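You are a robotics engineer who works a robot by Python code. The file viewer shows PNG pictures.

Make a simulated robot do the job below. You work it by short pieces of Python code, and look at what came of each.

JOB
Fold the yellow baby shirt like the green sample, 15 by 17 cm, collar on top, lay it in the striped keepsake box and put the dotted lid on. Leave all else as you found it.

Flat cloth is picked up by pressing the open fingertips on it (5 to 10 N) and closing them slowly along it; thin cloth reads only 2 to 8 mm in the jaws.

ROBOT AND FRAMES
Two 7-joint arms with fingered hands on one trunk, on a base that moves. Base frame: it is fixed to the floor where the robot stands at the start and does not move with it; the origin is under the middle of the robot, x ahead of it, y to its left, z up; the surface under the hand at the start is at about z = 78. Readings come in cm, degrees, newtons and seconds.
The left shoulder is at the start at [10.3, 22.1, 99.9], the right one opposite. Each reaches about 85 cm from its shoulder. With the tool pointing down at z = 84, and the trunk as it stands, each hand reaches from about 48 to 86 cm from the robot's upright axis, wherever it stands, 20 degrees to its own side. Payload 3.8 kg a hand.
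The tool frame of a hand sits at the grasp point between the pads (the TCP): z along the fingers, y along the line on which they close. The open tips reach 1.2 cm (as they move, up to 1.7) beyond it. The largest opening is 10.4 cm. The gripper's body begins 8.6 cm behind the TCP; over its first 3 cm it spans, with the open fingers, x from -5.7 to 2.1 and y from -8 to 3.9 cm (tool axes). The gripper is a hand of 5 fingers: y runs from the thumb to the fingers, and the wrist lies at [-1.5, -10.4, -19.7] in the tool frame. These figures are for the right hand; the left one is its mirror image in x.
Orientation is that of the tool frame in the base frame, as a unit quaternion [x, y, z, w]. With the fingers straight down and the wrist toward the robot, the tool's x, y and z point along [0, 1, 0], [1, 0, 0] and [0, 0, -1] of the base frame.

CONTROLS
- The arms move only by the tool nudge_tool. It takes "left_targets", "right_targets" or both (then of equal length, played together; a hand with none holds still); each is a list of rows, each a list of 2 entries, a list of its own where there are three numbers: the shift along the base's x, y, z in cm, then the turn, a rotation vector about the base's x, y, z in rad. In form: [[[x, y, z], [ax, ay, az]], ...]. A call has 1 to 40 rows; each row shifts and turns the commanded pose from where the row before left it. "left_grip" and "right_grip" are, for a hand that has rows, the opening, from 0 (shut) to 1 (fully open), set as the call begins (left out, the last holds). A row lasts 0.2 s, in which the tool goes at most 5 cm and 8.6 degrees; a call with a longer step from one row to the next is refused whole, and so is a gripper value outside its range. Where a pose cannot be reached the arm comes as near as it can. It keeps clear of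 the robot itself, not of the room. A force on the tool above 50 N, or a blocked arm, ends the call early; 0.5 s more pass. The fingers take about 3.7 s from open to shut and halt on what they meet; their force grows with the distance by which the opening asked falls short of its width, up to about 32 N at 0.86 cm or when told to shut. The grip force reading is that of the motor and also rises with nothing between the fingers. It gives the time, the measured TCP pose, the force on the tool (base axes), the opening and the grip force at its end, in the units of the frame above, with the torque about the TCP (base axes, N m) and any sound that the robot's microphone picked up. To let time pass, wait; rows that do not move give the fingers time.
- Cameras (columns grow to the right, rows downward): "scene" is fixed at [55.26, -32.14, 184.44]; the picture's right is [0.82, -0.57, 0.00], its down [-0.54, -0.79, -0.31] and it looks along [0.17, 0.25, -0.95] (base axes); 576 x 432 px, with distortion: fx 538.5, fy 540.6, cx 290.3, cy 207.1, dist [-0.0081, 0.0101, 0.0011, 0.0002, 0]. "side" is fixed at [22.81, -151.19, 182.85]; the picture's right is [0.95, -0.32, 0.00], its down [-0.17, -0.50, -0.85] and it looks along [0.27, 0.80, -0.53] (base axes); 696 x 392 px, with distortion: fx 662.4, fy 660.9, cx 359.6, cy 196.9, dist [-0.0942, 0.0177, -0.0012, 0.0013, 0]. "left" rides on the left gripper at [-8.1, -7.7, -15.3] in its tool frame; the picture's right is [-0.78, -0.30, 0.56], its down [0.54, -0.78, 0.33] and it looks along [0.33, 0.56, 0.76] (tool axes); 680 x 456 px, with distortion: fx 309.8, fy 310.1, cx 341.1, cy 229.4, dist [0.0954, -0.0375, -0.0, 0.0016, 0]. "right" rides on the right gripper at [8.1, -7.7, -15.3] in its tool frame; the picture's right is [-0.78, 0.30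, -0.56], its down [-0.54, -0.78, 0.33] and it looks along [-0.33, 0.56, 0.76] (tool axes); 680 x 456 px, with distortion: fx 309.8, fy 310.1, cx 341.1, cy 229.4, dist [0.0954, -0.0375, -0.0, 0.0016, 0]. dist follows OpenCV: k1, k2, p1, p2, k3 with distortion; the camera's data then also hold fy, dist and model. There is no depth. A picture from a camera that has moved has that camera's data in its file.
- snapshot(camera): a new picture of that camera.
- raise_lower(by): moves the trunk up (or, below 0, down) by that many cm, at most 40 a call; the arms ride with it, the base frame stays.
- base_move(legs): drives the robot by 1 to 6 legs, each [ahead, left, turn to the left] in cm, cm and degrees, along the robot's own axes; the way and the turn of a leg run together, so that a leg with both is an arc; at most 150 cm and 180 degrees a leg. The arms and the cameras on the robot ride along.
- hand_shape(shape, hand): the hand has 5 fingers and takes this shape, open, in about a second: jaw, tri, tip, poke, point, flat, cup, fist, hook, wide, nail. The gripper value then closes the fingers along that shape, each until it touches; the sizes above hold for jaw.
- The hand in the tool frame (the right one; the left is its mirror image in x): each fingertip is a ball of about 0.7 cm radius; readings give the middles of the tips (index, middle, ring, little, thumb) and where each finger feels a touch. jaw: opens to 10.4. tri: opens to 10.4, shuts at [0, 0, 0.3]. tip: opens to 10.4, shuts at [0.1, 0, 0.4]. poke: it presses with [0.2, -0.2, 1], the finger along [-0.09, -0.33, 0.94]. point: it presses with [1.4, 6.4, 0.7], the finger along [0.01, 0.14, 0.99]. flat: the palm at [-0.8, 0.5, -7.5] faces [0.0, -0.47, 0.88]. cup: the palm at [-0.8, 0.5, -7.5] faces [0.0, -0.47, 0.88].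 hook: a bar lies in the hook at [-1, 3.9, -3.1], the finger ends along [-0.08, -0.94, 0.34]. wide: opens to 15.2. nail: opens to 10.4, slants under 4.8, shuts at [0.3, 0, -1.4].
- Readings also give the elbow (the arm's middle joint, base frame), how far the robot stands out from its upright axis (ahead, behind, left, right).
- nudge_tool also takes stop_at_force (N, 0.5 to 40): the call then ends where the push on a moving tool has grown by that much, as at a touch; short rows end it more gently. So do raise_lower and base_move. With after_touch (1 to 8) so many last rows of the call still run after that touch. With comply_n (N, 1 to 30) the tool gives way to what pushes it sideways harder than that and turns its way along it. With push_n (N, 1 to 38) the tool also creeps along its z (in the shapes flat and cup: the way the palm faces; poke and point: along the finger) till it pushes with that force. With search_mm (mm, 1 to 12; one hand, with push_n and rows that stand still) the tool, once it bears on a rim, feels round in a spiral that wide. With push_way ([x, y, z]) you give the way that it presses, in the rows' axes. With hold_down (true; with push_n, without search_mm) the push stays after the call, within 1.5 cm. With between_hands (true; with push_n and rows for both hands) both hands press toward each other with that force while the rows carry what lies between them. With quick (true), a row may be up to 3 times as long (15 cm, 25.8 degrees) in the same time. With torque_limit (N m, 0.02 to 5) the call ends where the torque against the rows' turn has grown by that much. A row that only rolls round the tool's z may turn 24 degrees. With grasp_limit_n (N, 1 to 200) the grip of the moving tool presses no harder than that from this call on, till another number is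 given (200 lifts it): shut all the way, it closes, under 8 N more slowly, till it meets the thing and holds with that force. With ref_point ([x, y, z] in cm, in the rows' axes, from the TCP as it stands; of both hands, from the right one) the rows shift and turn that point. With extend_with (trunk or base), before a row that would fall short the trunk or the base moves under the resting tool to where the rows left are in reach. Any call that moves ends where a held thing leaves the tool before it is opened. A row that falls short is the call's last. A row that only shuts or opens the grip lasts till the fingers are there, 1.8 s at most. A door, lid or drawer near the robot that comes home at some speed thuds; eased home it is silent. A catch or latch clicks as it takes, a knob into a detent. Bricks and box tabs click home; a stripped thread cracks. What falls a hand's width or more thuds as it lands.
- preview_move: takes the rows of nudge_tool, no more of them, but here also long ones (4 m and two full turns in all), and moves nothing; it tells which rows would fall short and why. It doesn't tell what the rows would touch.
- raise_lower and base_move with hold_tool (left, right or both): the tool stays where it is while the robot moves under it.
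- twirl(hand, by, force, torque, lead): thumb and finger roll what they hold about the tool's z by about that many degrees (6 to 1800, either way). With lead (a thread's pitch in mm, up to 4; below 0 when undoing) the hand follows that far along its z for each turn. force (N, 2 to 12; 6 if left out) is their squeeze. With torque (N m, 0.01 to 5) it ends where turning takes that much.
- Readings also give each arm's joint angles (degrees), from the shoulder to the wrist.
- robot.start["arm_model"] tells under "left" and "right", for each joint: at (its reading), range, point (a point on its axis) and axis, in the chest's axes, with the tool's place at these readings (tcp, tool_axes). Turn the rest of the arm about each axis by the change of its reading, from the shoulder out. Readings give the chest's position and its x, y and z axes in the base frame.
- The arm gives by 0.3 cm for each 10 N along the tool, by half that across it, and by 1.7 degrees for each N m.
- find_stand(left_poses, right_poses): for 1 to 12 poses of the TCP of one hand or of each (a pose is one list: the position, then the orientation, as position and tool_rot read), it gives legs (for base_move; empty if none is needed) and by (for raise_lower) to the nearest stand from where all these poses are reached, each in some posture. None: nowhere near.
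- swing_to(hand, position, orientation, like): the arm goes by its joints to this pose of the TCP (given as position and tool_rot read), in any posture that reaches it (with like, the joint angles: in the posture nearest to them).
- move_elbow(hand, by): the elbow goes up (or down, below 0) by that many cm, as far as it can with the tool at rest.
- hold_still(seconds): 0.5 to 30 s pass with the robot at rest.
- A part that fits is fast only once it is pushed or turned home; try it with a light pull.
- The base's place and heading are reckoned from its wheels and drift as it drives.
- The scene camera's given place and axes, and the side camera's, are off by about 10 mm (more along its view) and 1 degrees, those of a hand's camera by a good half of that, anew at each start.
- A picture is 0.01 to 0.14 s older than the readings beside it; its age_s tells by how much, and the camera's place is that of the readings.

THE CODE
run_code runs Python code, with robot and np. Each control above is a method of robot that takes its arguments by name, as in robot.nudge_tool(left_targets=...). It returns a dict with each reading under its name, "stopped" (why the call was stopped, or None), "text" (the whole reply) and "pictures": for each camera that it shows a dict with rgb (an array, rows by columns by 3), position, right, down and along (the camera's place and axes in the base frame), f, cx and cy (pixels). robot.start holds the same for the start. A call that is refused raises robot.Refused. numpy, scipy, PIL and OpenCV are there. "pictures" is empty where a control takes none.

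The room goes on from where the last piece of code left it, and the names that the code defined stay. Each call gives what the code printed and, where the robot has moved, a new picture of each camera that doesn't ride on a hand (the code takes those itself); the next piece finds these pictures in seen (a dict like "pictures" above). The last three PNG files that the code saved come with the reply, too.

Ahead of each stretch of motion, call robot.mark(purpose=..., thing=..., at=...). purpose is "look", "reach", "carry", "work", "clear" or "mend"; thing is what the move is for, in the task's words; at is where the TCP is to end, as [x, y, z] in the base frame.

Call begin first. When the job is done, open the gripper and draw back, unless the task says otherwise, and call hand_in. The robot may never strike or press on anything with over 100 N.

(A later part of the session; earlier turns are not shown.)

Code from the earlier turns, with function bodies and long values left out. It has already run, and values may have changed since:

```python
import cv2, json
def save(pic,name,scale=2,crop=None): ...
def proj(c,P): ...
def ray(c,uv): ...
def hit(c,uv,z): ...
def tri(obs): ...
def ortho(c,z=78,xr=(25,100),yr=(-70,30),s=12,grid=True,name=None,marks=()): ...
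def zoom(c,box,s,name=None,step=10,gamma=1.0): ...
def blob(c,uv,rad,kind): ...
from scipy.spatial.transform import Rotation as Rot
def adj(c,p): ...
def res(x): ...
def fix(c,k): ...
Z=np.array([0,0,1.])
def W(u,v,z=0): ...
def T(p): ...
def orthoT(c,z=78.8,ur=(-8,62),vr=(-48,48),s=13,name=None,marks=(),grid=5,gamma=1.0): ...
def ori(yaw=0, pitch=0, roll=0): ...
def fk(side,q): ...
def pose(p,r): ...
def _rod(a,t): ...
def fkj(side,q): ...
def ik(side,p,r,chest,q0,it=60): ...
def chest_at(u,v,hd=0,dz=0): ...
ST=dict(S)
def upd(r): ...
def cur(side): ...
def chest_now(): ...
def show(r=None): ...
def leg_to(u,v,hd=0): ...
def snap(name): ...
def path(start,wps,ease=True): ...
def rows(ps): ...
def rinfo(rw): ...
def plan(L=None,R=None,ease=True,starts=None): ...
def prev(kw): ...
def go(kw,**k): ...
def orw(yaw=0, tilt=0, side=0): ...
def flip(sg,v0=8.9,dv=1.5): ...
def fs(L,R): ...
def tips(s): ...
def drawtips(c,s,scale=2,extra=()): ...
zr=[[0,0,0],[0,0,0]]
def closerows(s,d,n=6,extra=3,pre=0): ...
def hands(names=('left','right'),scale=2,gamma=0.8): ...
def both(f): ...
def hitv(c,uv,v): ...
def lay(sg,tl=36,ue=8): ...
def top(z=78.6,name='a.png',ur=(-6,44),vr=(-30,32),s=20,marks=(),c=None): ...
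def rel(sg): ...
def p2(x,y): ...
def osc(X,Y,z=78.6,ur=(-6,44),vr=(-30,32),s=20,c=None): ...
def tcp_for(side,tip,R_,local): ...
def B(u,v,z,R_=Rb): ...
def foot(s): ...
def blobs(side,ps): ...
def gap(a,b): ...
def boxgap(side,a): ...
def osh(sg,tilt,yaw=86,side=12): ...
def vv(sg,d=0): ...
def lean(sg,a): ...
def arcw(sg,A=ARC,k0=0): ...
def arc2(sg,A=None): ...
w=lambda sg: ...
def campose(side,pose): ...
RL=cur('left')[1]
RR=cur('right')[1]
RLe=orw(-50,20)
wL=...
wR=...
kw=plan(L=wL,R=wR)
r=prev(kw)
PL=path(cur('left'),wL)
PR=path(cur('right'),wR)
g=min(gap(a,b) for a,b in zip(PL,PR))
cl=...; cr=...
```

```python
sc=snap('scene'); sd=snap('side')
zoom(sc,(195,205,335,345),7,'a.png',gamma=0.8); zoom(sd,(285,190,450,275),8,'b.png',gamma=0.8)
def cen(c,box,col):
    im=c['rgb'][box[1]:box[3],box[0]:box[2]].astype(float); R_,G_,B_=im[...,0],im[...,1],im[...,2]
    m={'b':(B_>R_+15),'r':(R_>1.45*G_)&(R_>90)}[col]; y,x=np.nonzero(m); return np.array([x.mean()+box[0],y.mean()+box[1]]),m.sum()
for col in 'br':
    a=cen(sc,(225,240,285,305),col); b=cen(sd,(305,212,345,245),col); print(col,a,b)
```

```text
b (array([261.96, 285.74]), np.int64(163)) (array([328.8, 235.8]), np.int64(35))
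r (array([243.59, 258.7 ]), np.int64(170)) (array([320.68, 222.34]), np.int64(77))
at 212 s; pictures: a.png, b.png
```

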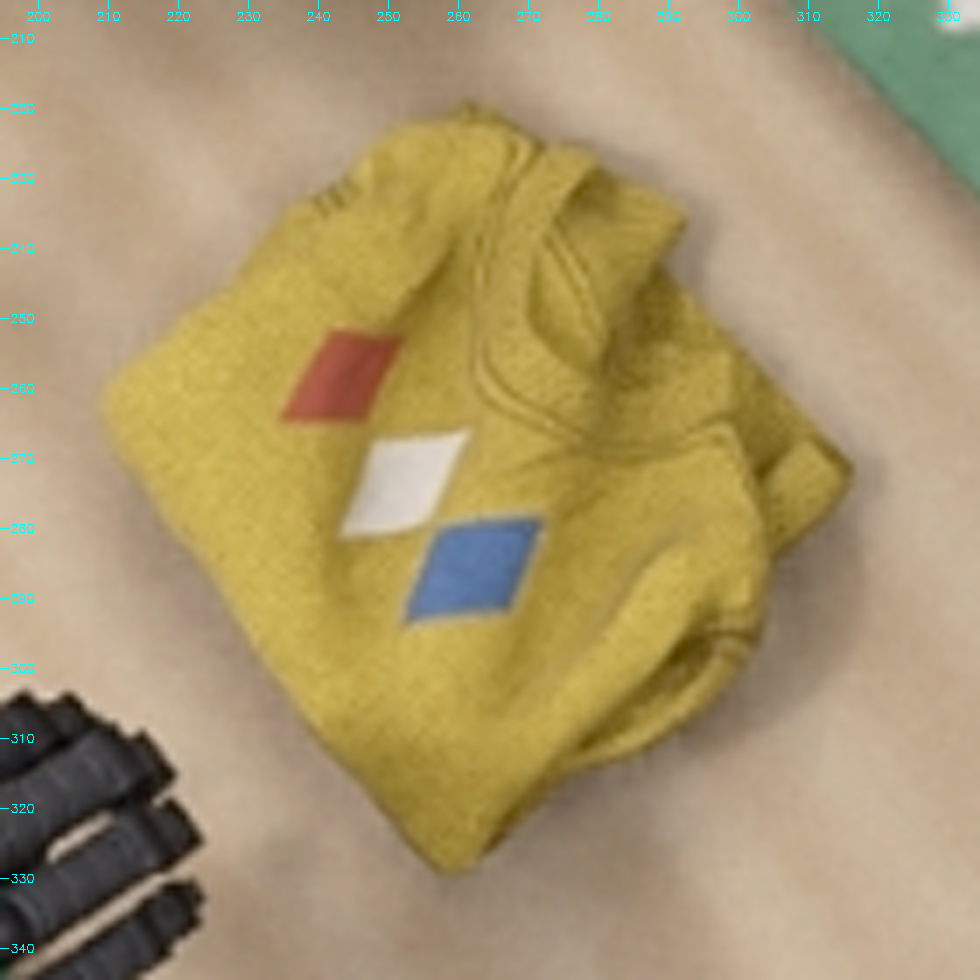

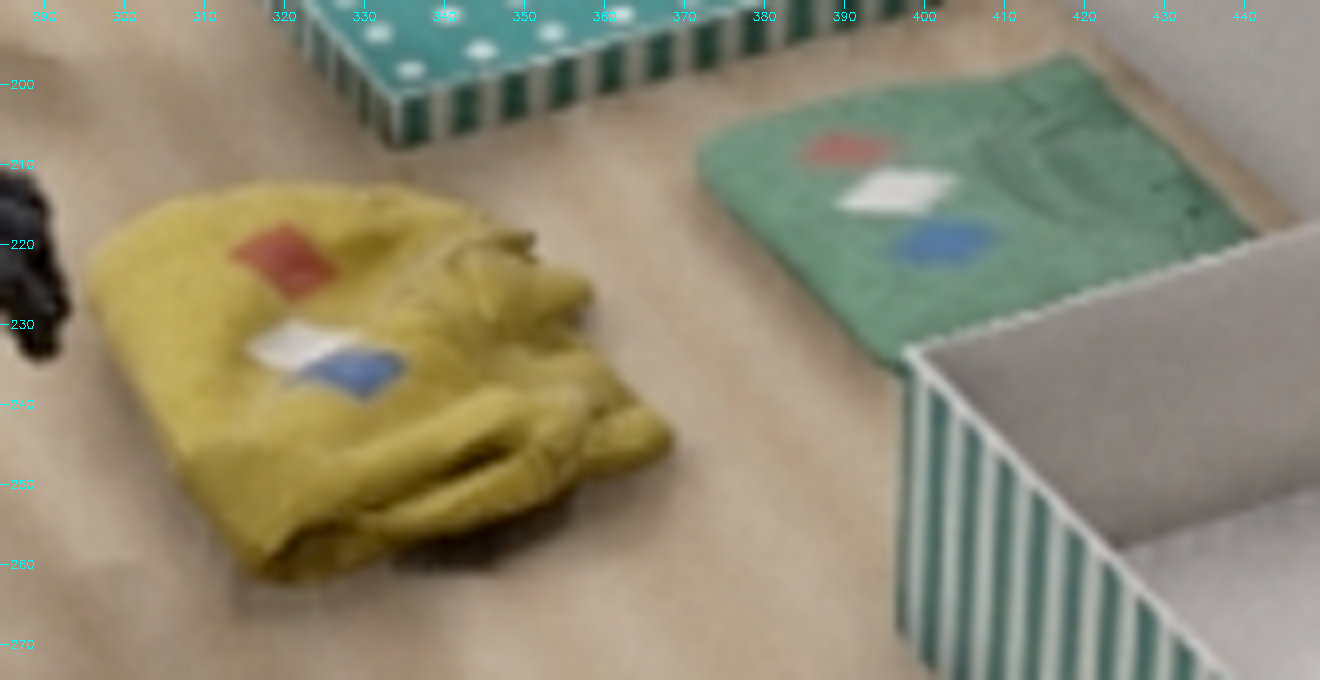

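```python
def tt(n,obs):
    P,e=tri(obs); print(n,T(P),[x.tolist() for x in e]); return P
tt('blue',[(sc,(262,285.7)),(sd,(328.8,235.8)),(cl,p2(898,132)),(cr,p2(640,498))])
tt('red',[(sc,(243.6,258.7)),(sd,(320.7,222.3))])
tt('white',[(sc,(252.5,273.5)),(sd,(322,233))])
tt('Rseam',[(sc,(301,295.5)),(sd,(353,247))])
tt('Lseam',[(sc,(242,232)),(cl,p2(797,388))])
tt('foldR',[(sc,(259,329)),(sd,(316,260))])
tt('foldL',[(sc,(209,262)),(cl,p2(975,345)),(cr,p2(397,460))])
tt('cuff',[(sc,(292,236)),(sd,(358,226))])
tt('hemR',[(sc,(316,271)),(sd,(368.5,244))])
# sample
def cen2(c,box,col): return cen(c,box,col)[0]
tt('s blue',[(sc,cen2(sc,(335,200,365,230),'b')),(sd,cen2(sd,(393,213,412,226),'b'))])
tt('s red',[(sc,cen2(sc,(312,178,340,202),'r')),(sd,(390.5,208.3))])
# footprint
def footprint(c,z,col='y',box=None):
    hsv=cv2.cvtColor(c['rgb'],cv2.COLOR_RGB2HSV).astype(int); H,S_,V_=hsv[...,0],hsv[...,1],hsv[...,2]
    m=((H>19)&(H<34)&(S_>120)) if col=='y' else ((H>40)&(H<78)&(S_>40))
    m=cv2.morphologyEx(m.astype(np.uint8),cv2.MORPH_OPEN,np.ones((2,2),np.uint8))
    n,lab,st,ce=cv2.connectedComponentsWithStats(m)
    ks=[k for k in range(1,n) if box is None or (box[0]<ce[k][0]<box[2] and box[1]<ce[k][1]<box[3])]
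    k=max(ks,key=lambda k:st[k,4]); cnt=max(cv2.findContours((lab==k).astype(np.uint8),cv2.RETR_EXTERNAL,cv2.CHAIN_APPROX_NONE)[0],key=len)[:,0]
    Q=np.array([T(hit(c,p,z))[:2] for p in cnt],np.float32); rc=cv2.minAreaRect(Q)
    return dict(centre=np.round(rc[0],1),size=np.round(np.array(rc[1])+0.2,1),ang=round(rc[2],1),area=round(cv2.contourArea(Q),0),u=(Q[:,0].min().round(1),Q[:,0].max().round(1)),v=(Q[:,1].min().round(1),Q[:,1].max().round(1)))
print(footprint(sc,80.5)); print(footprint(sc,79.3,'g',(300,150,400,240)))
```

```text
blue [20.54 -1.62 81.91] [[0.2, 1.0], [-1.7, 1.4], [-8.4, 4.0], [1.0, 0.5]]
red [21.45  4.71 82.55] [[0.6, -0.2], [-0.5, -0.0]]
white [20.73  1.77 81.09] [[-0.7, 0.2], [0.5, -0.1]]
Rseam [25.05 -7.72 81.19] [[0.1, -0.0], [-0.1, -0.0]]
Lseam [24.62  9.51 79.83] [[0.1, 1.7], [-2.7, 2.2]]
foldR [14.93 -6.96 79.98] [[-0.2, 0.1], [0.2, -0.0]]
foldL [15.65  9.1  79.71] [[-0.2, 2.6], [-6.7, 2.6], [-2.3, -0.3]]
cuff [31.84  2.57 79.38] [[-0.2, 0.1], [0.1, -0.1]]
hemR [30.67 -5.86 79.08] [[-0.2, 0.1], [0.2, -0.1]]
s blue [43.31 -1.96 80.48] [[-0.1, 0.1], [0.1, -0.1]]
s red [43.4   4.9  80.42] [[-0.1, 0.0], [0.0, -0.0]]
{'centre': array([23.2,  0.7]), 'size': array([18.7, 17. ]), 'ang': 84.5, 'area': 262.0, 'u': (np.float32(14.5), np.float32(31.8)), 'v': (np.float32(-8.6), np.float32(9.8))}
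{'centre': array([46.7,  0.5]), 'size': array([16.5, 16.4]), 'ang': 88.8, 'area': 245.0, 'u': (np.float32(38.7), np.float32(54.9)), 'v': (np.float32(-7.8), np.float32(8.7))}
at 212 s; pictures: none, as the robot has not moved
```

```python
RpL=osh(1,12,yaw=78,side=22); RpR=orw(0,8,20)
def tipsat(s,p,R_): return np.array([T(x) for x in p+R_.apply(np.array(ST[s+'_fingertips']))])
pL=W(23.6,11.1,80.2); pR=W(23.6,-6.6,80.5)
print(tipsat('left',pL,RpL)); print(tipsat('right',pR,RpR))
wL=[(10,W(22.5,15,84),RpL),(15,W(23.6,13.4,80.5),RpL),(22,pL,RpL)]
wR=[(5,W(12.5,-7.5,85.5),orw(0,26,7)),(10,W(21,-11.2,83.5),orw(0,12,17)),(15,W(23.6,-10.6,80.7),RpR),(22,pR,RpR)]
kw=plan(L=wL,R=wR); r=prev(kw)
PL=path(cur('left'),wL); PR=path(cur('right'),wR)
print(min(gap(a,b) for a,b in zip(PL,PR)), min(boxgap('right',b) for b in PR))
for p,R_ in PR[::2]: t=tipsat('right',p,R_); print(t[0],t[4])
def lidgap(side,a):
    A,ra=blobs(side,a); Q=np.array([T(x) for x in A]); lo=np.array([29.8,14.6,70]);hi=np.array([53.2,37.7,80.8])
    return (np.linalg.norm(np.maximum(0,np.maximum(lo-Q,Q-hi)),axis=1)-ra).min()
print(min(lidgap('left',a) for a in PL))
```

```text
[[23.31  9.31 80.49]
 [24.99  9.52 80.68]
 [26.48  9.99 81.15]
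 [27.75 10.49 82.54]
 [23.32 12.76 79.21]]
[[ 25.32  -5.98  80.64]
 [ 25.4   -7.57  79.98]
 [ 25.38  -9.22  79.78]
 [ 25.38 -11.08  80.37]
 [ 21.79  -6.43  80.01]]
{'left_targets': (22, np.float64(1.21), np.float64(5.2)), 'right_targets': (22, np.float64(2.28), np.float64(4.1))}
every row is in reach
left fingertips at the last pose, as now bent (base frame): [[61.1, -3.2, 80.4], [62.7, -2.7, 80.7], [64.1, -2.1, 81.2], [65.4, -1.3, 82.6], [60.7, 0.2, 79.1]]
right fingertips at the last pose, as now bent (base frame): [[65.4, -17.9, 80.5], [65.8, -19.5, 80.0], [66.0, -21.2, 79.7], [66.2, -22.9, 80.4], [62.0, -18.8, 80.0]]
11.747011543125623 4.148058110562612
[ 9.63  0.64 86.71] [ 6.69 -0.   84.72]
[10.62 -1.59 86.57] [ 7.61 -2.18 84.67]
[12.88 -5.56 86.23] [ 9.73 -6.05 84.55]
[15.74 -7.88 85.73] [12.45 -8.3  84.3 ]
[19.76 -9.68 84.79] [ 16.35 -10.07  83.7 ]
[ 22.72 -10.61  83.72] [ 19.23 -11.02  82.88]
[ 24.17 -10.6   82.38] [ 20.66 -11.03  81.66]
[ 25.14 -10.24  81.1 ] [ 21.62 -10.69  80.46]
[25.35 -9.55 80.79] [ 21.83 -10.01  80.16]
[25.36 -8.13 80.7 ] [21.84 -8.58 80.08]
[25.34 -6.66 80.66] [21.81 -7.11 80.03]
[25.32 -5.98 80.64] [21.79 -6.43 80.01]
3.68448651038811
at 212 s; pictures: scene, side
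```

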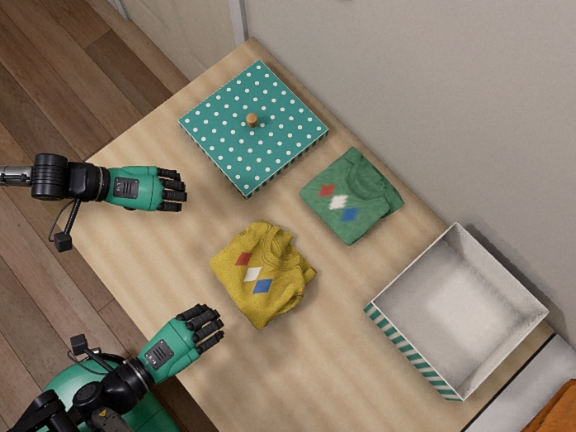

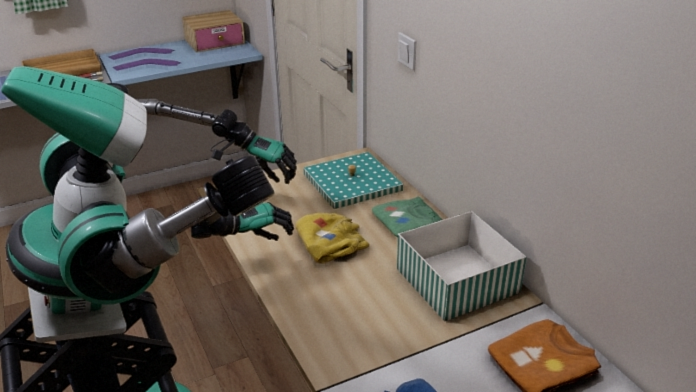

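```python
if 'every row is in reach' in r['text']:
    robot.mark(purpose='work',thing='square the sides of the folded yellow baby shirt',at=[float(x) for x in pR])
    go(kw)
    cl,cr=hands(); top(name='t.png',z=80.5,ur=(8,44),vr=(-18,22),s=24)
```

```text
stopped: None t 216.6 
left T [23.55 11.15 80.18] F [0.5, -0.3, 0.0] w 2.12 gf 0.1 q [ 87.  41. -82.  67. 139. -50. -84.] elb [-10.52  39.89  99.39]
right T [23.54 -6.58 80.47] F [0.0, -0.1, 0.0] w 2.12 gf 0.1 q [ 116.   38. -120.   97.   47.  -35.   97.] elb [ -9.41 -37.23 109.5 ]
at 219 s; pictures: scene, side, a.png, b.png, t.png
```

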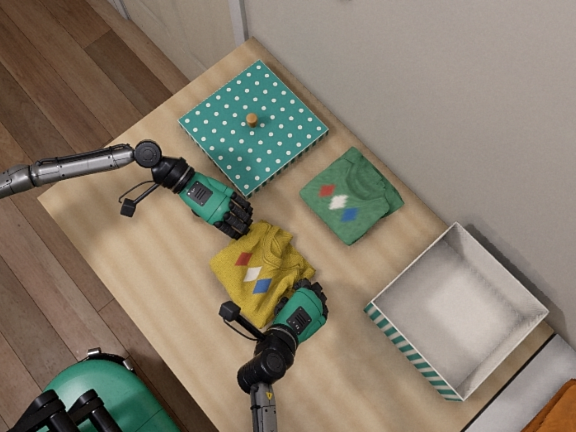

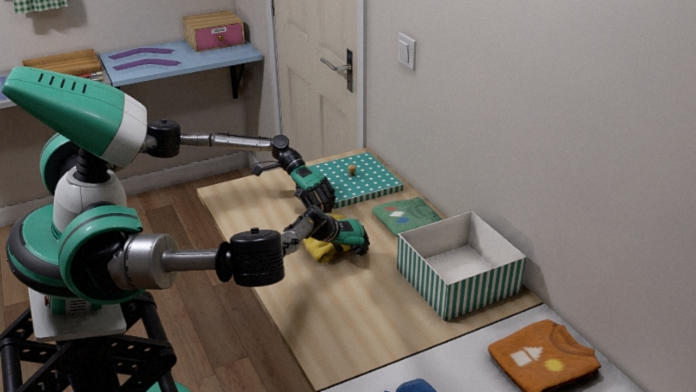

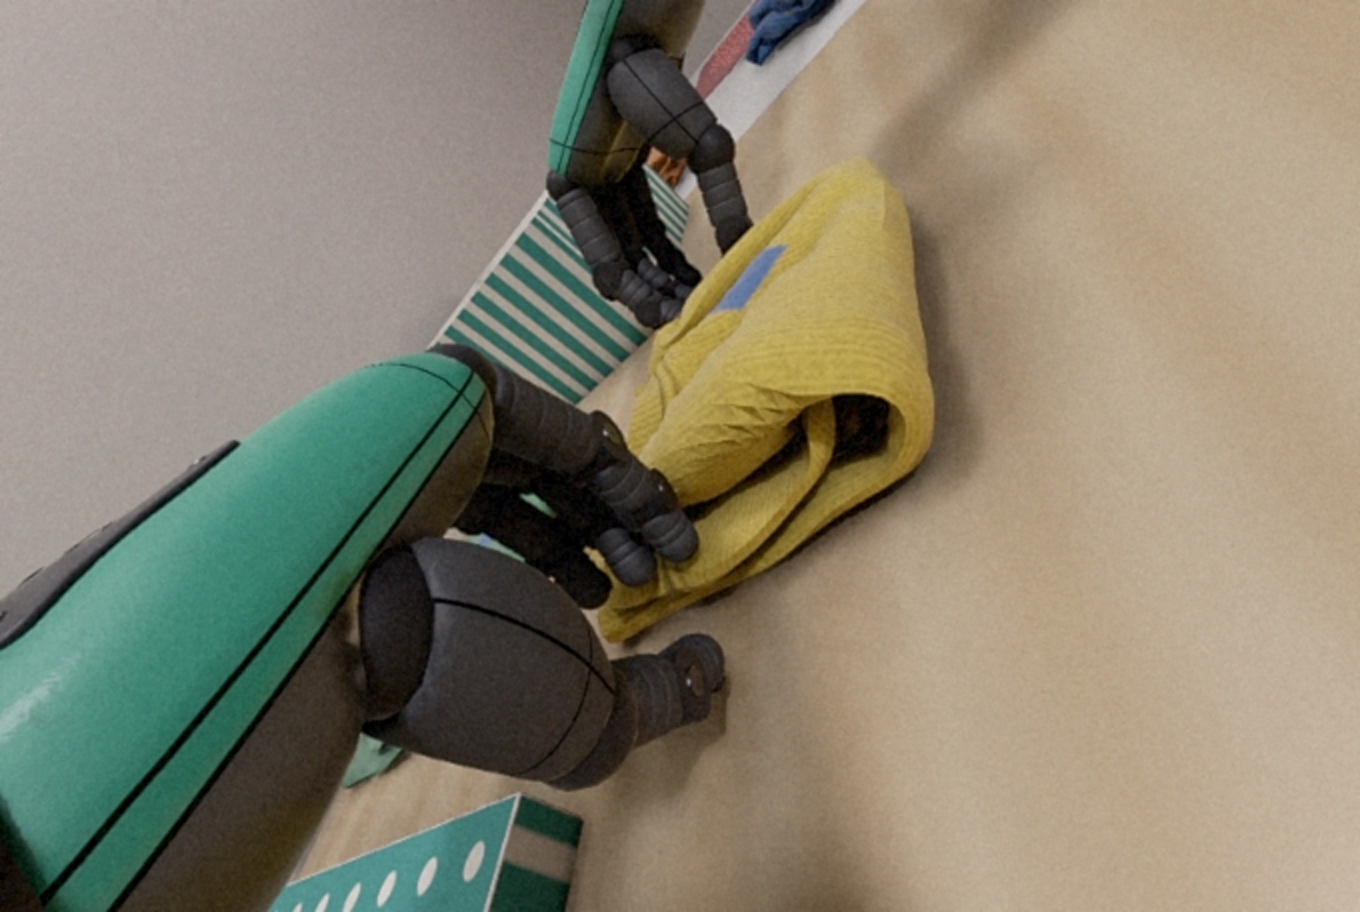

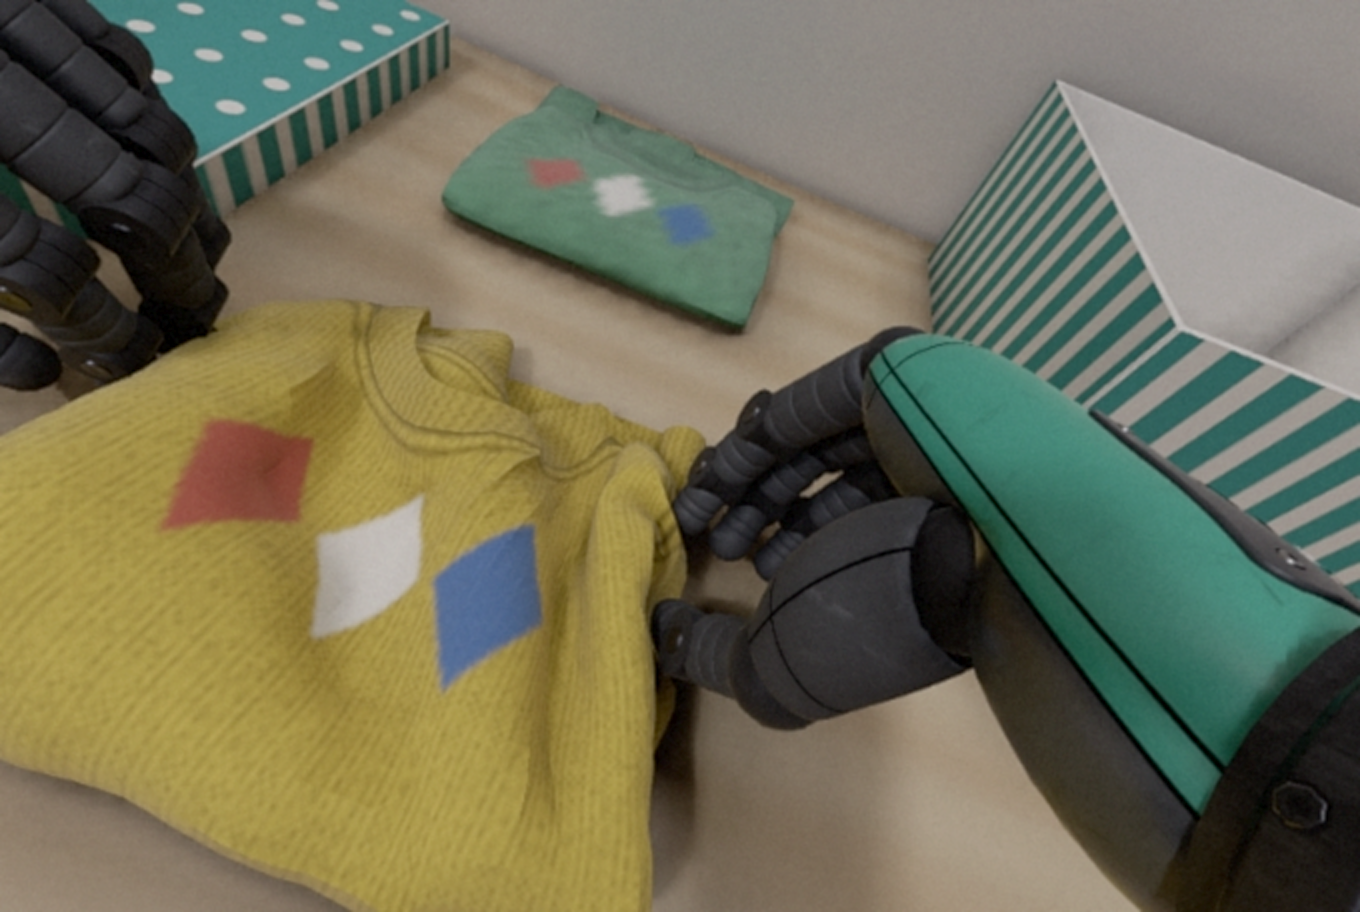

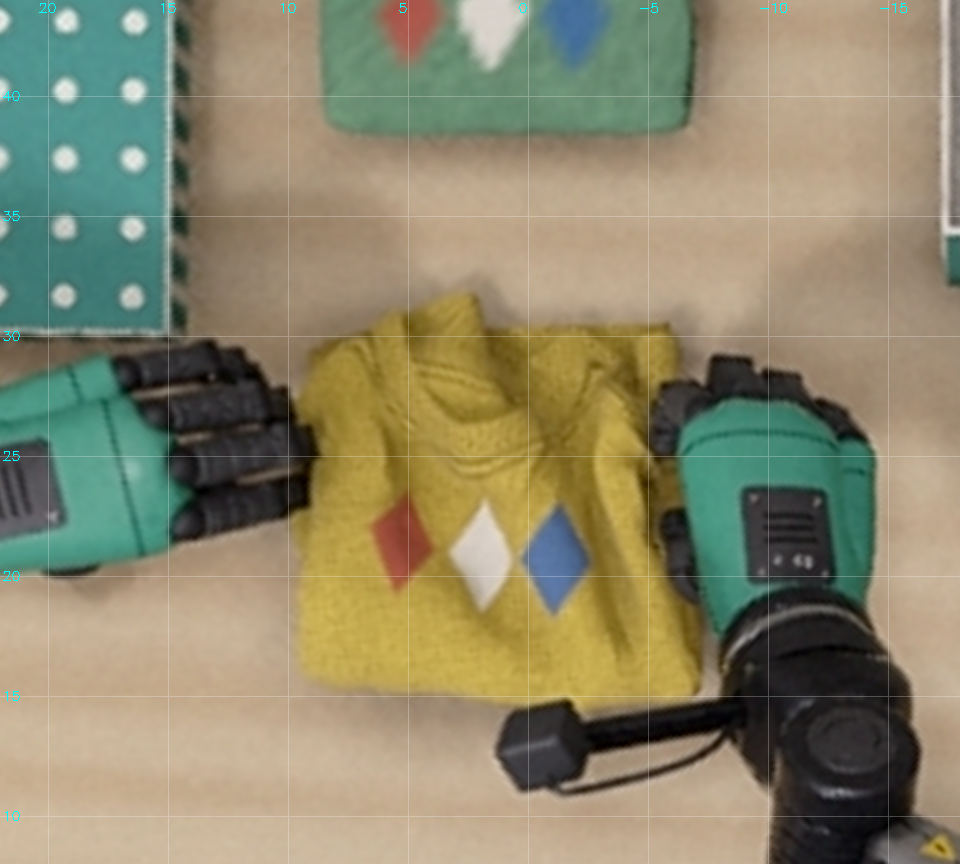

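```python
Rc=orw(0,40); vc=1.4
wL=[(2,W(23.5,11.2,80.2),RpL),(8,W(22.6,14.6,81.6),RpL),(26,W(22.5,14.8,81.7),RpL)]
wR=[(2,W(23.5,-6.3,80.5),RpR),(7,W(22.6,-9.6,82.2),orw(0,11,18)),(12,W(18.5,-8.2,86),orw(0,22,11)),(18,W(14.5,-0.3,84.8),orw(0,36,2)),(22,W(15.4,vc,81.5),Rc),(26,W(18.0,vc,81.25),Rc)]
kw=plan(L=wL,R=wR); r=prev(kw)
PL=path(cur('left'),wL); PR=path(cur('right'),wR)
print(min(gap(a,b) for a,b in zip(PL,PR)), min(boxgap('right',b) for b in PR),min(lidgap('left',a) for a in PL))
for i,(p,R_) in enumerate(PR):
    o=min(5.6,2.1+0.56*i); print(i,T(p+R_.apply([0.6,o/2+0.7,0.4])),T(p+R_.apply([0,-o/2-0.7,0.3])))
```

```text
{'left_targets': (26, np.float64(0.9), np.float64(0.1)), 'right_targets': (26, np.float64(1.88), np.float64(3.2))}
every row is in reach
left fingertips at the last pose, as now bent (base frame): [[59.5, 0.3, 81.9], [61.1, 0.8, 82.2], [62.6, 1.4, 82.7], [63.8, 2.2, 84.1], [59.1, 3.7, 80.7]]
right fingertips at the last pose, as now bent (base frame): [[58.6, -10.9, 82.0], [58.9, -12.5, 82.1], [58.9, -14.2, 82.4], [58.5, -15.7, 83.4], [55.9, -11.8, 79.9]]
8.87529612553505 5.391288961975591 4.270235476674592
0 [25.32 -5.96 80.53] [21.84 -6.4  79.97]
1 [25.6  -5.84 80.57] [21.56 -6.25 79.94]
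2 [25.84 -5.71 80.64] [21.25 -6.09 79.92]
3 [26.02 -6.07 80.8 ] [20.88 -6.41 79.99]
4 [26.12 -6.92 81.13] [20.43 -7.22 80.2 ]
5 [26.17 -7.92 81.58] [19.94 -8.19 80.51]
6 [26.23 -8.77 82.11] [19.45 -8.98 80.88]
7 [26.11 -9.11 82.65] [19.22 -9.3  81.28]
8 [25.71 -9.04 83.42] [18.85 -9.2  81.9 ]
9 [24.93 -8.83 84.51] [18.12 -8.96 82.75]
10 [23.92 -8.54 85.65] [17.19 -8.64 83.62]
11 [22.85 -8.18 86.59] [16.22 -8.28 84.26]
12 [21.89 -7.79 87.04] [15.37 -7.9  84.44]
13 [20.98 -7.01 87.12] [14.57 -7.15 84.26]
14 [20.   -5.65 87.14] [13.72 -5.84 84.  ]
15 [19.06 -3.97 87.09] [12.93 -4.23 83.67]
16 [18.27 -2.25 86.98] [12.29 -2.58 83.3 ]
17 [17.73 -0.75 86.79] [11.9  -1.16 82.9 ]
18 [17.57  0.24 86.55] [11.84 -0.22 82.5 ]
19 [17.67  0.86 85.94] [12.04  0.35 81.75]
20 [17.84  1.39 84.92] [12.31  0.83 80.62]
21 [18.07  1.78 83.94] [12.62  1.19 79.55]
22 [18.34  2.   83.44] [12.91  1.4  79.02]
23 [18.9   2.07 83.34] [13.47  1.47 78.92]
24 [19.78  2.06 83.26] [14.35  1.46 78.84]
25 [20.58  2.02 83.21] [15.16  1.42 78.79]
26 [20.94  2.   83.19] [15.51  1.4  78.77]
at 220 s; pictures: scene, side
```

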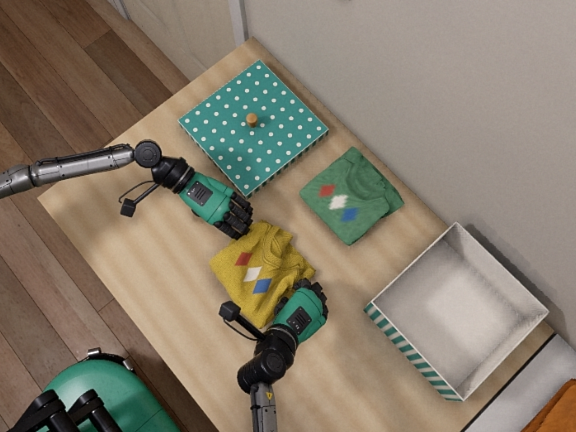

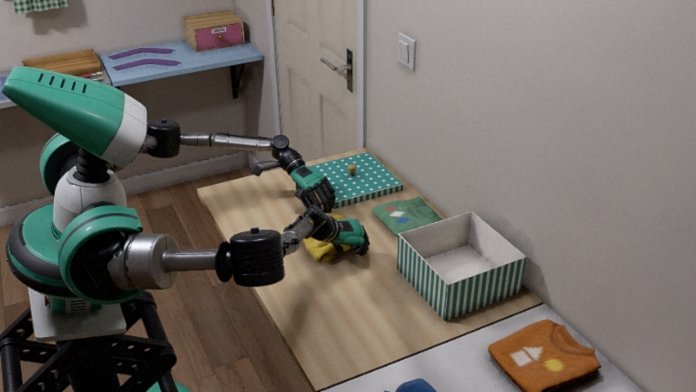

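```python
wL=[(6,W(22.6,14.6,81.6),RpL),(24,W(22.5,14.8,81.7),RpL)]
wR=[(5,W(22.8,-9.7,82.0),orw(0,11,18)),(10,W(18.5,-8.4,86),orw(0,22,11)),(16,W(14.5,-0.3,84.8),orw(0,36,2)),(20,W(15.4,vc,81.5),Rc),(24,W(18.0,vc,81.25),Rc)]
kw=plan(L=wL,R=wR); r=prev(kw)
if 'every row is in reach' in r['text']:
    robot.mark(purpose='reach',thing='fold edge of the yellow baby shirt',at=[float(x) for x in W(18.0,vc,81.25)])
    go(kw,right_grip=0.54)
    print(foot('right'))
    cl,cr=hands(); top(name='t.png',z=80.5,ur=(8,44),vr=(-18,22),s=24)
```

```text
{'left_targets': (24, np.float64(0.92), np.float64(0.0)), 'right_targets': (24, np.float64(1.93), np.float64(3.2))}
every row is in reach
left fingertips at the last pose, as now bent (base frame): [[59.5, 0.3, 81.9], [61.1, 0.8, 82.2], [62.6, 1.4, 82.7], [63.8, 2.2, 84.1], [59.1, 3.7, 80.7]]
right fingertips at the last pose, as now bent (base frame): [[58.6, -10.8, 82.0], [58.9, -12.5, 82.1], [58.9, -14.2, 82.4], [58.5, -15.7, 83.4], [55.9, -11.8, 79.9]]
stopped: None t 225.0 
left T [22.44 14.75 81.71] F [0.6, 0.0, 0.2] w 2.12 gf 0.0 q [ 88.  46. -83.  70. 141. -53. -85.] elb [-12.1   42.23 100.39]
right T [17.99  1.45 81.29] F [0.0, -0.4, 0.3] w 5.54 gf 0.1 q [ 109.   19. -123.  109.    6.  -84.  120.] elb [ -5.1  -28.07 107.  ]
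[array([20.94,  2.1 , 83.16]), array([21.  ,  0.34, 83.27]), array([20.7 , -1.37, 83.66]), array([15.47,  1.41, 78.77])]
at 225 s; pictures: scene, side, a.png, b.png, t.png
```

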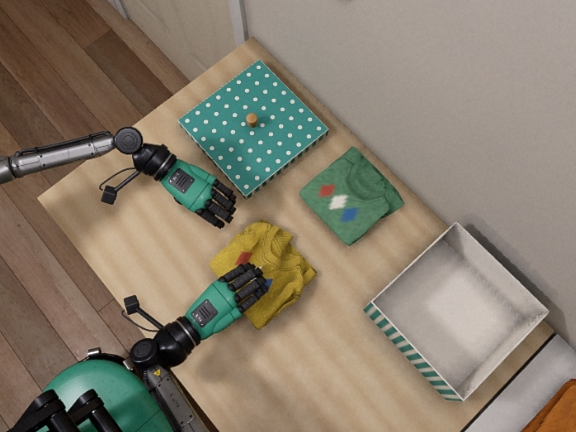

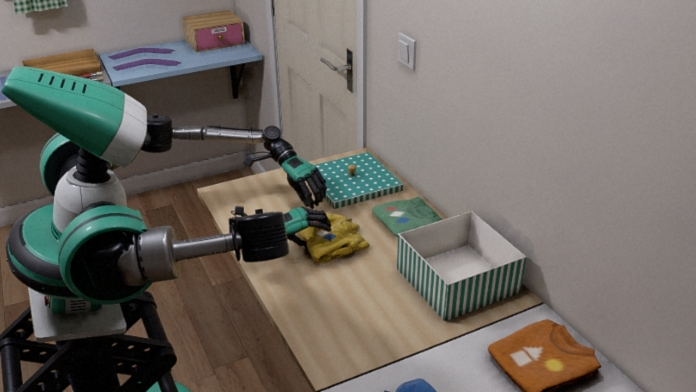

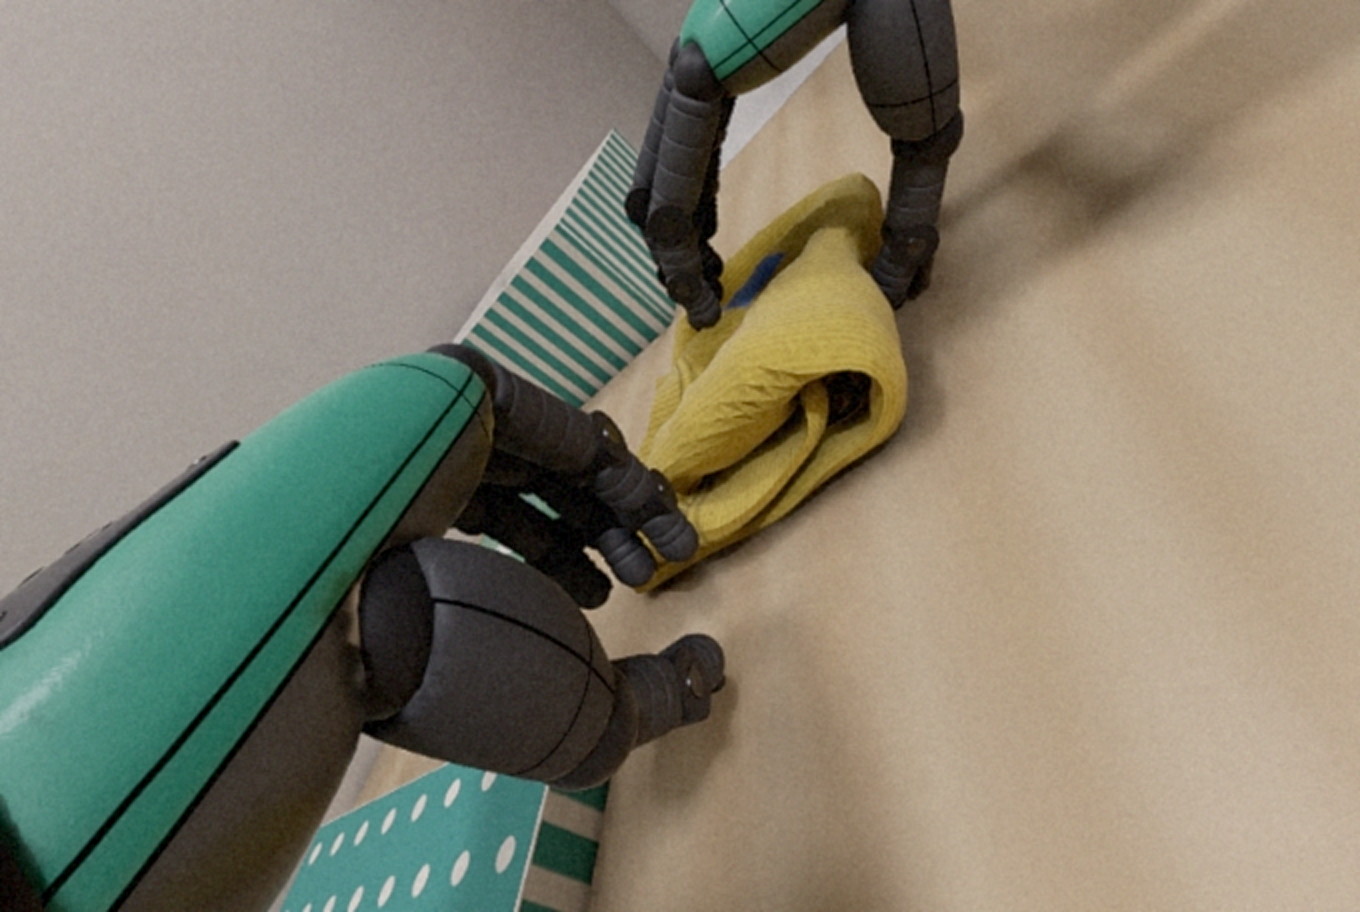

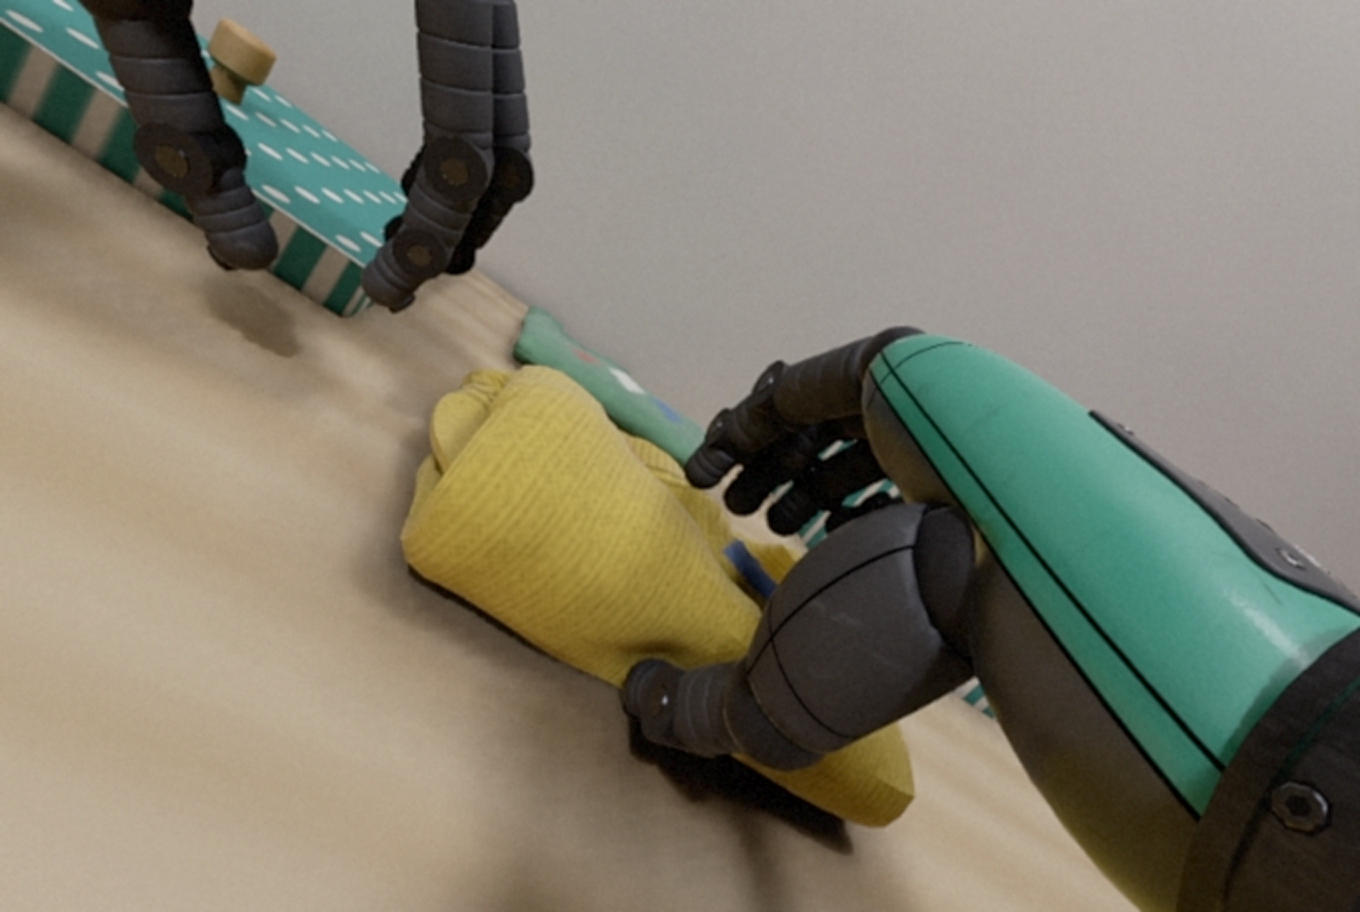

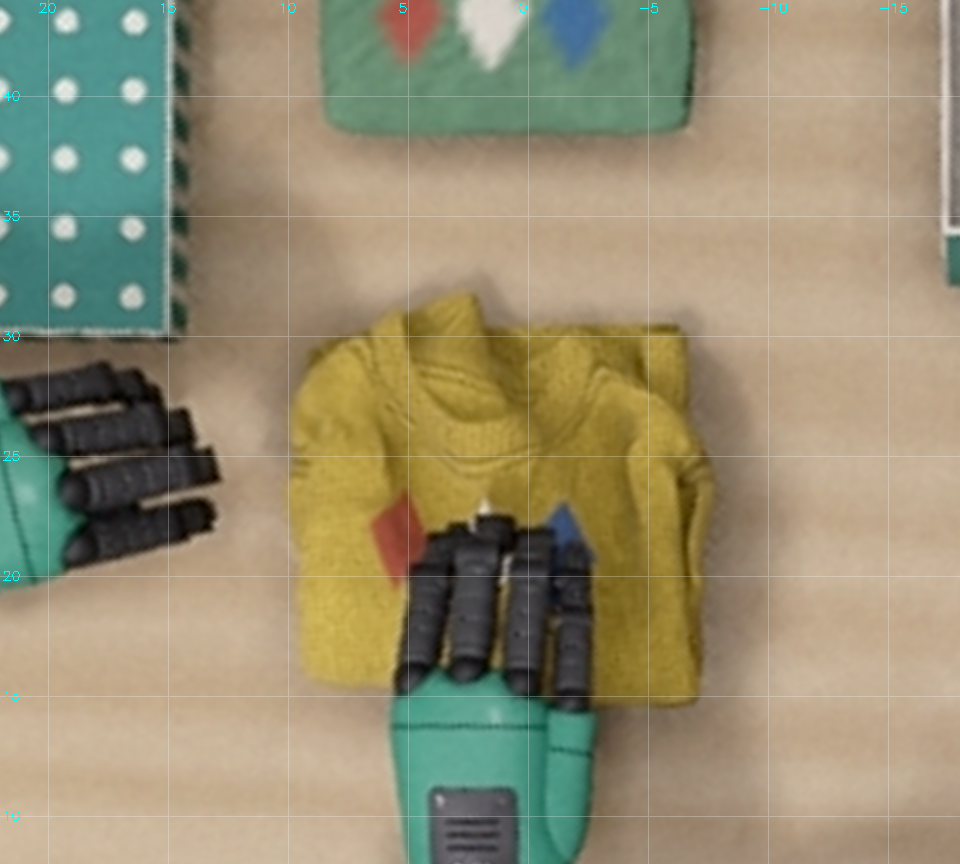

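```python
th=tips('right')[4]; print(T(th),ST['right_fingertips'])
def tl(o): return np.array([0,-o/2-0.7,0.33])
w=[]
for k,pt,o in((2,35,4.7),(4,28,4.1),(7,19,4.1),(11,11,4.1)):
    R_=orw(0,pt); w.append((k,th+Z*0.03-R_.apply(tl(o)),R_))
kw=plan(R=w); r=prev(kw); print([T(x[1]) for x in w])
if 'every row is in reach' in r['text']:
    robot.mark(purpose='reach',thing='fold edge of the yellow baby shirt',at=[float(x) for x in w[-1][1]])
    go(kw,right_grip=0.39,stop_at_force=4)
    print(foot('right'), {k:v for k,v in ST.items() if 'touch' in k})
    cl,cr=hands()
```

```text
[15.47  1.41 78.77] [[0.66, 3.46, 0.45], [-1.1, 3.58, 0.41], [-2.81, 3.6, -0.09], [-4.3, 3.78, -1.22], [-0.04, -3.55, 0.32]]
{'right_targets': (11, np.float64(0.31), np.float64(3.6))}
every row is in reach
right fingertips at the last pose, as now bent (base frame): [[60.6, -10.5, 79.9], [60.9, -12.2, 79.9], [61.2, -13.9, 80.3], [61.3, -15.4, 81.5], [53.8, -12.2, 78.6]]
[array([17.78,  1.41, 80.82]), array([17.74,  1.41, 80.38]), array([17.96,  1.41, 80.01]), array([18.11,  1.41, 79.65])]
stopped: None t 227.7 
left T [22.45 14.75 81.71] F [0.4, 0.0, 0.2] w 2.12 gf 0.1 q [ 89.  46. -83.  70. 141. -53. -85.] elb [-12.08  42.23 100.29]
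right T [18.11  1.43 79.63] F [-0.2, 0.2, 0.4] w 4.16 gf 0.1 q [ 113.   22. -114.  101.   42.  -67.   99.] elb [ -5.59 -29.31 108.89]
[array([20.78,  2.  , 79.81]), array([20.84,  0.29, 79.74]), array([20.91, -1.43, 80.08]), array([15.43,  1.46, 78.78])] {'right_touch': [None, None, None, None, [0.37, -2.38, 1.26]], 'left_touch': [None, None, None, None, [-0.01, -0.89, 1.19]]}
at 228 s; pictures: scene, side, a.png, b.png
```

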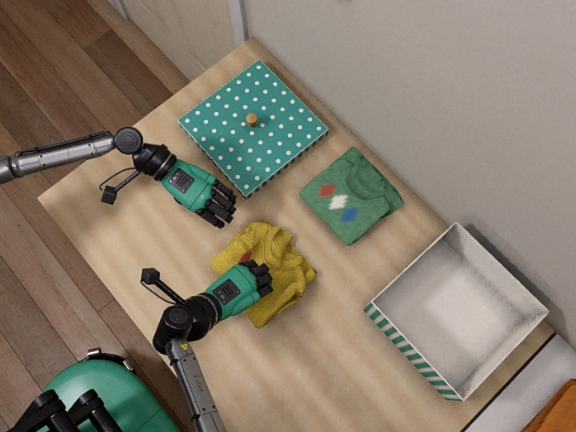

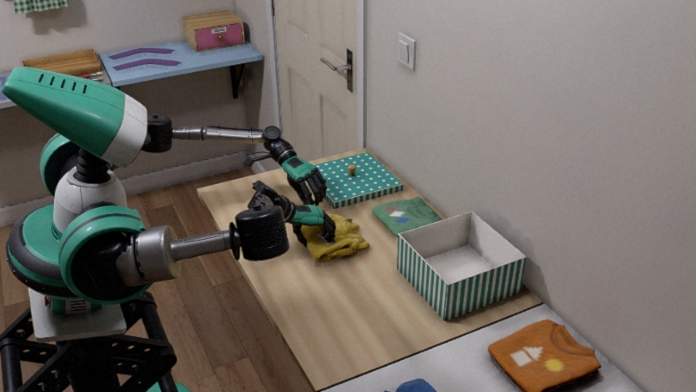

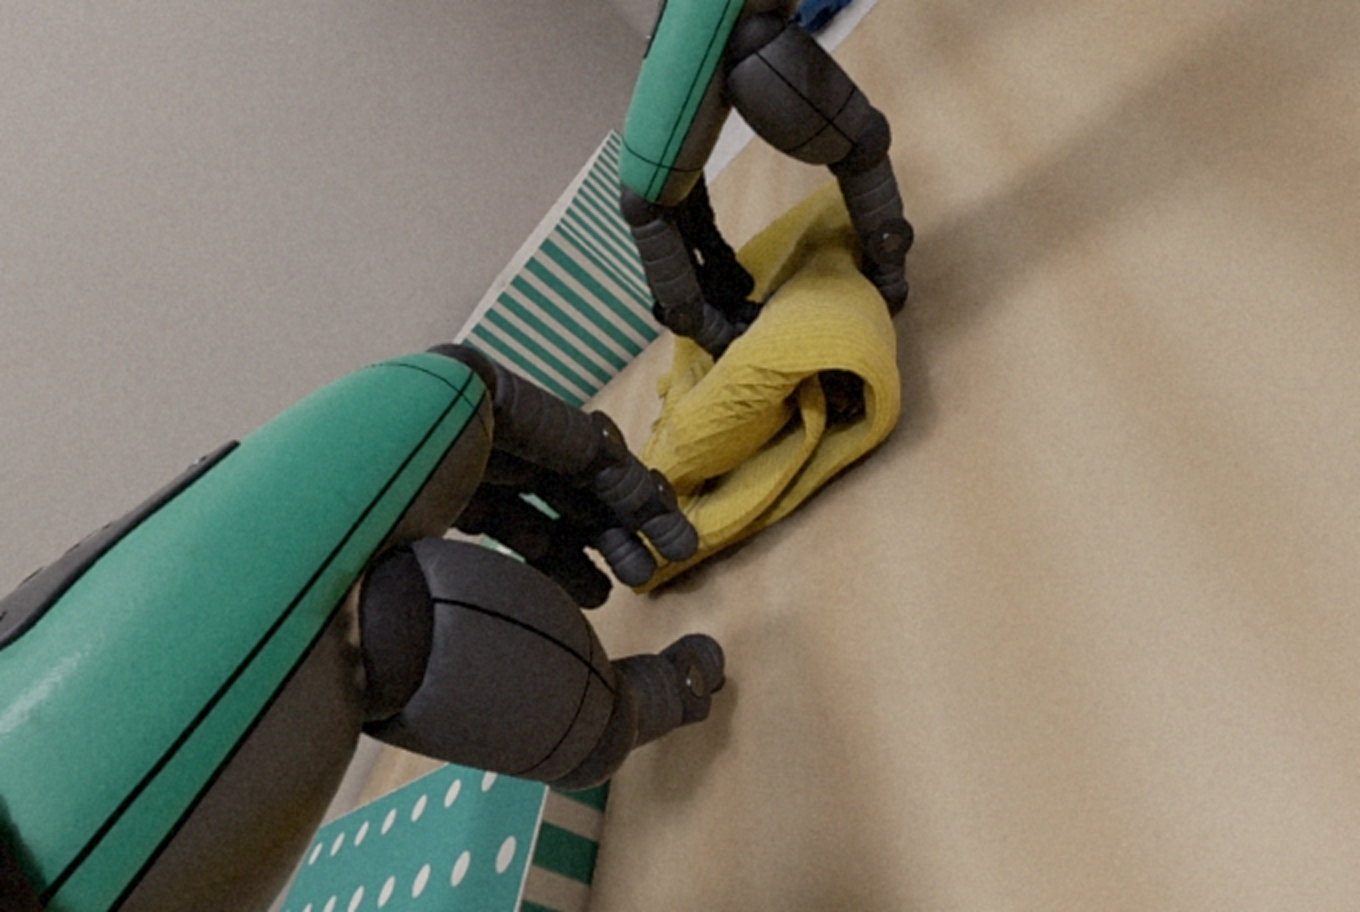

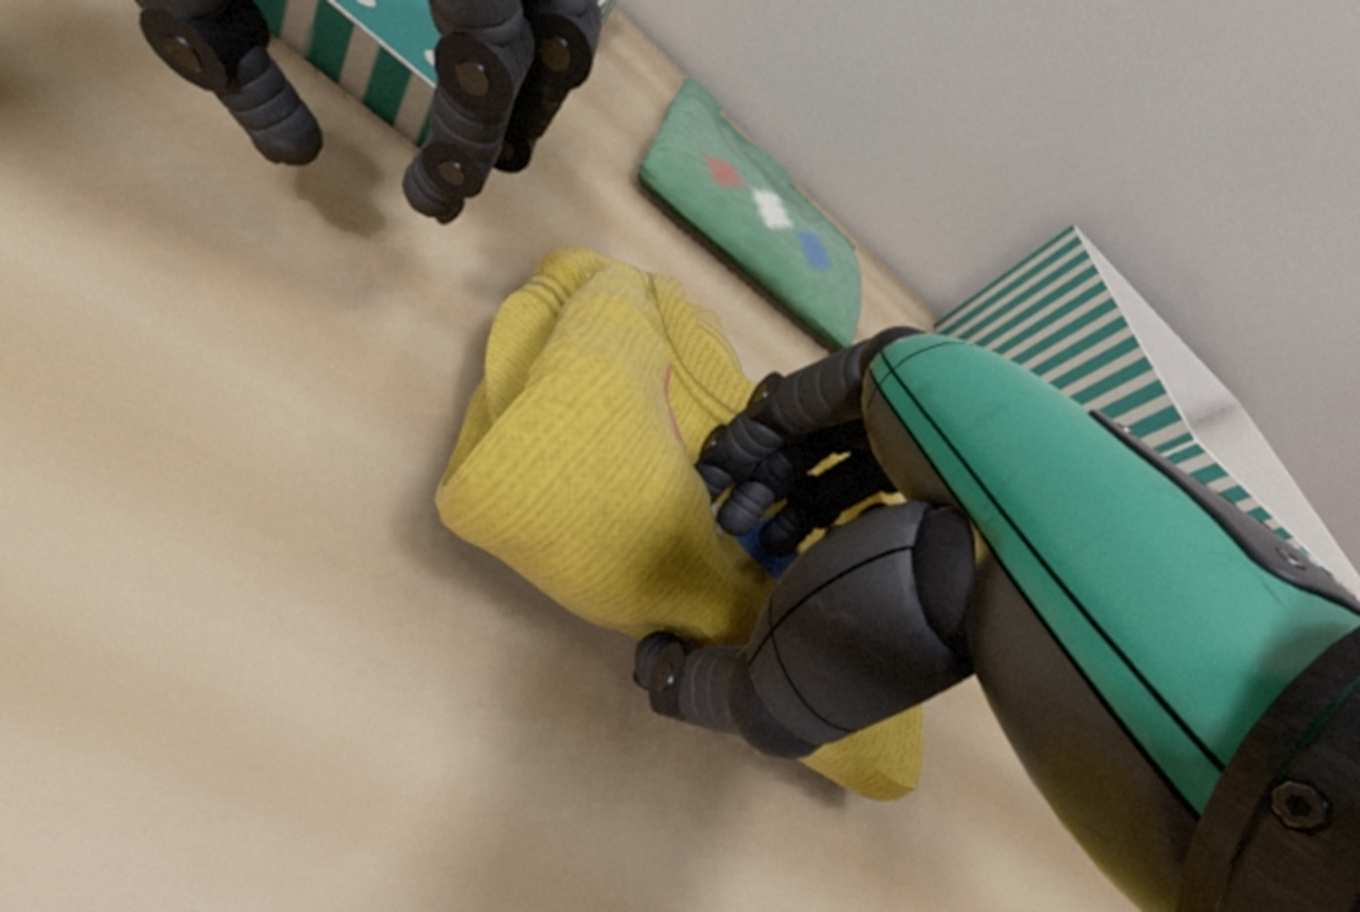

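```python
th=tips('right')[4]
R_=orw(0,5); w=[(3,th-R_.apply(tl(4.16)),R_)]
kw=plan(R=w); kw['right_targets']+= [zr]*2
r=go(kw,push_n=6,push_way=[0,0,-1])
print(foot('right'), r.get('right_touch'))
```

```text
stopped: None t 229.3 
left T [22.39 14.73 81.74] F [0.4, 0.0, 0.2] w 2.12 gf 0.0 q [ 89.  46. -83.  70. 141. -53. -85.] elb [-12.08  42.23 100.29]
right T [18.26  1.44 79.19] F [0.4, -1.6, 6.2] w 3.96 gf 0.0 q [ 112.   21. -112.   97.   49.  -65.   92.] elb [ -5.45 -29.02 108.7 ]
[array([20.93,  2.02, 79.11]), array([20.99,  0.31, 79.04]), array([21.1 , -1.41, 79.37]), array([15.52,  1.46, 78.6 ])] [None, None, None, None, [0.31, -3.16, 1.14]]
at 229 s; pictures: scene, side
```

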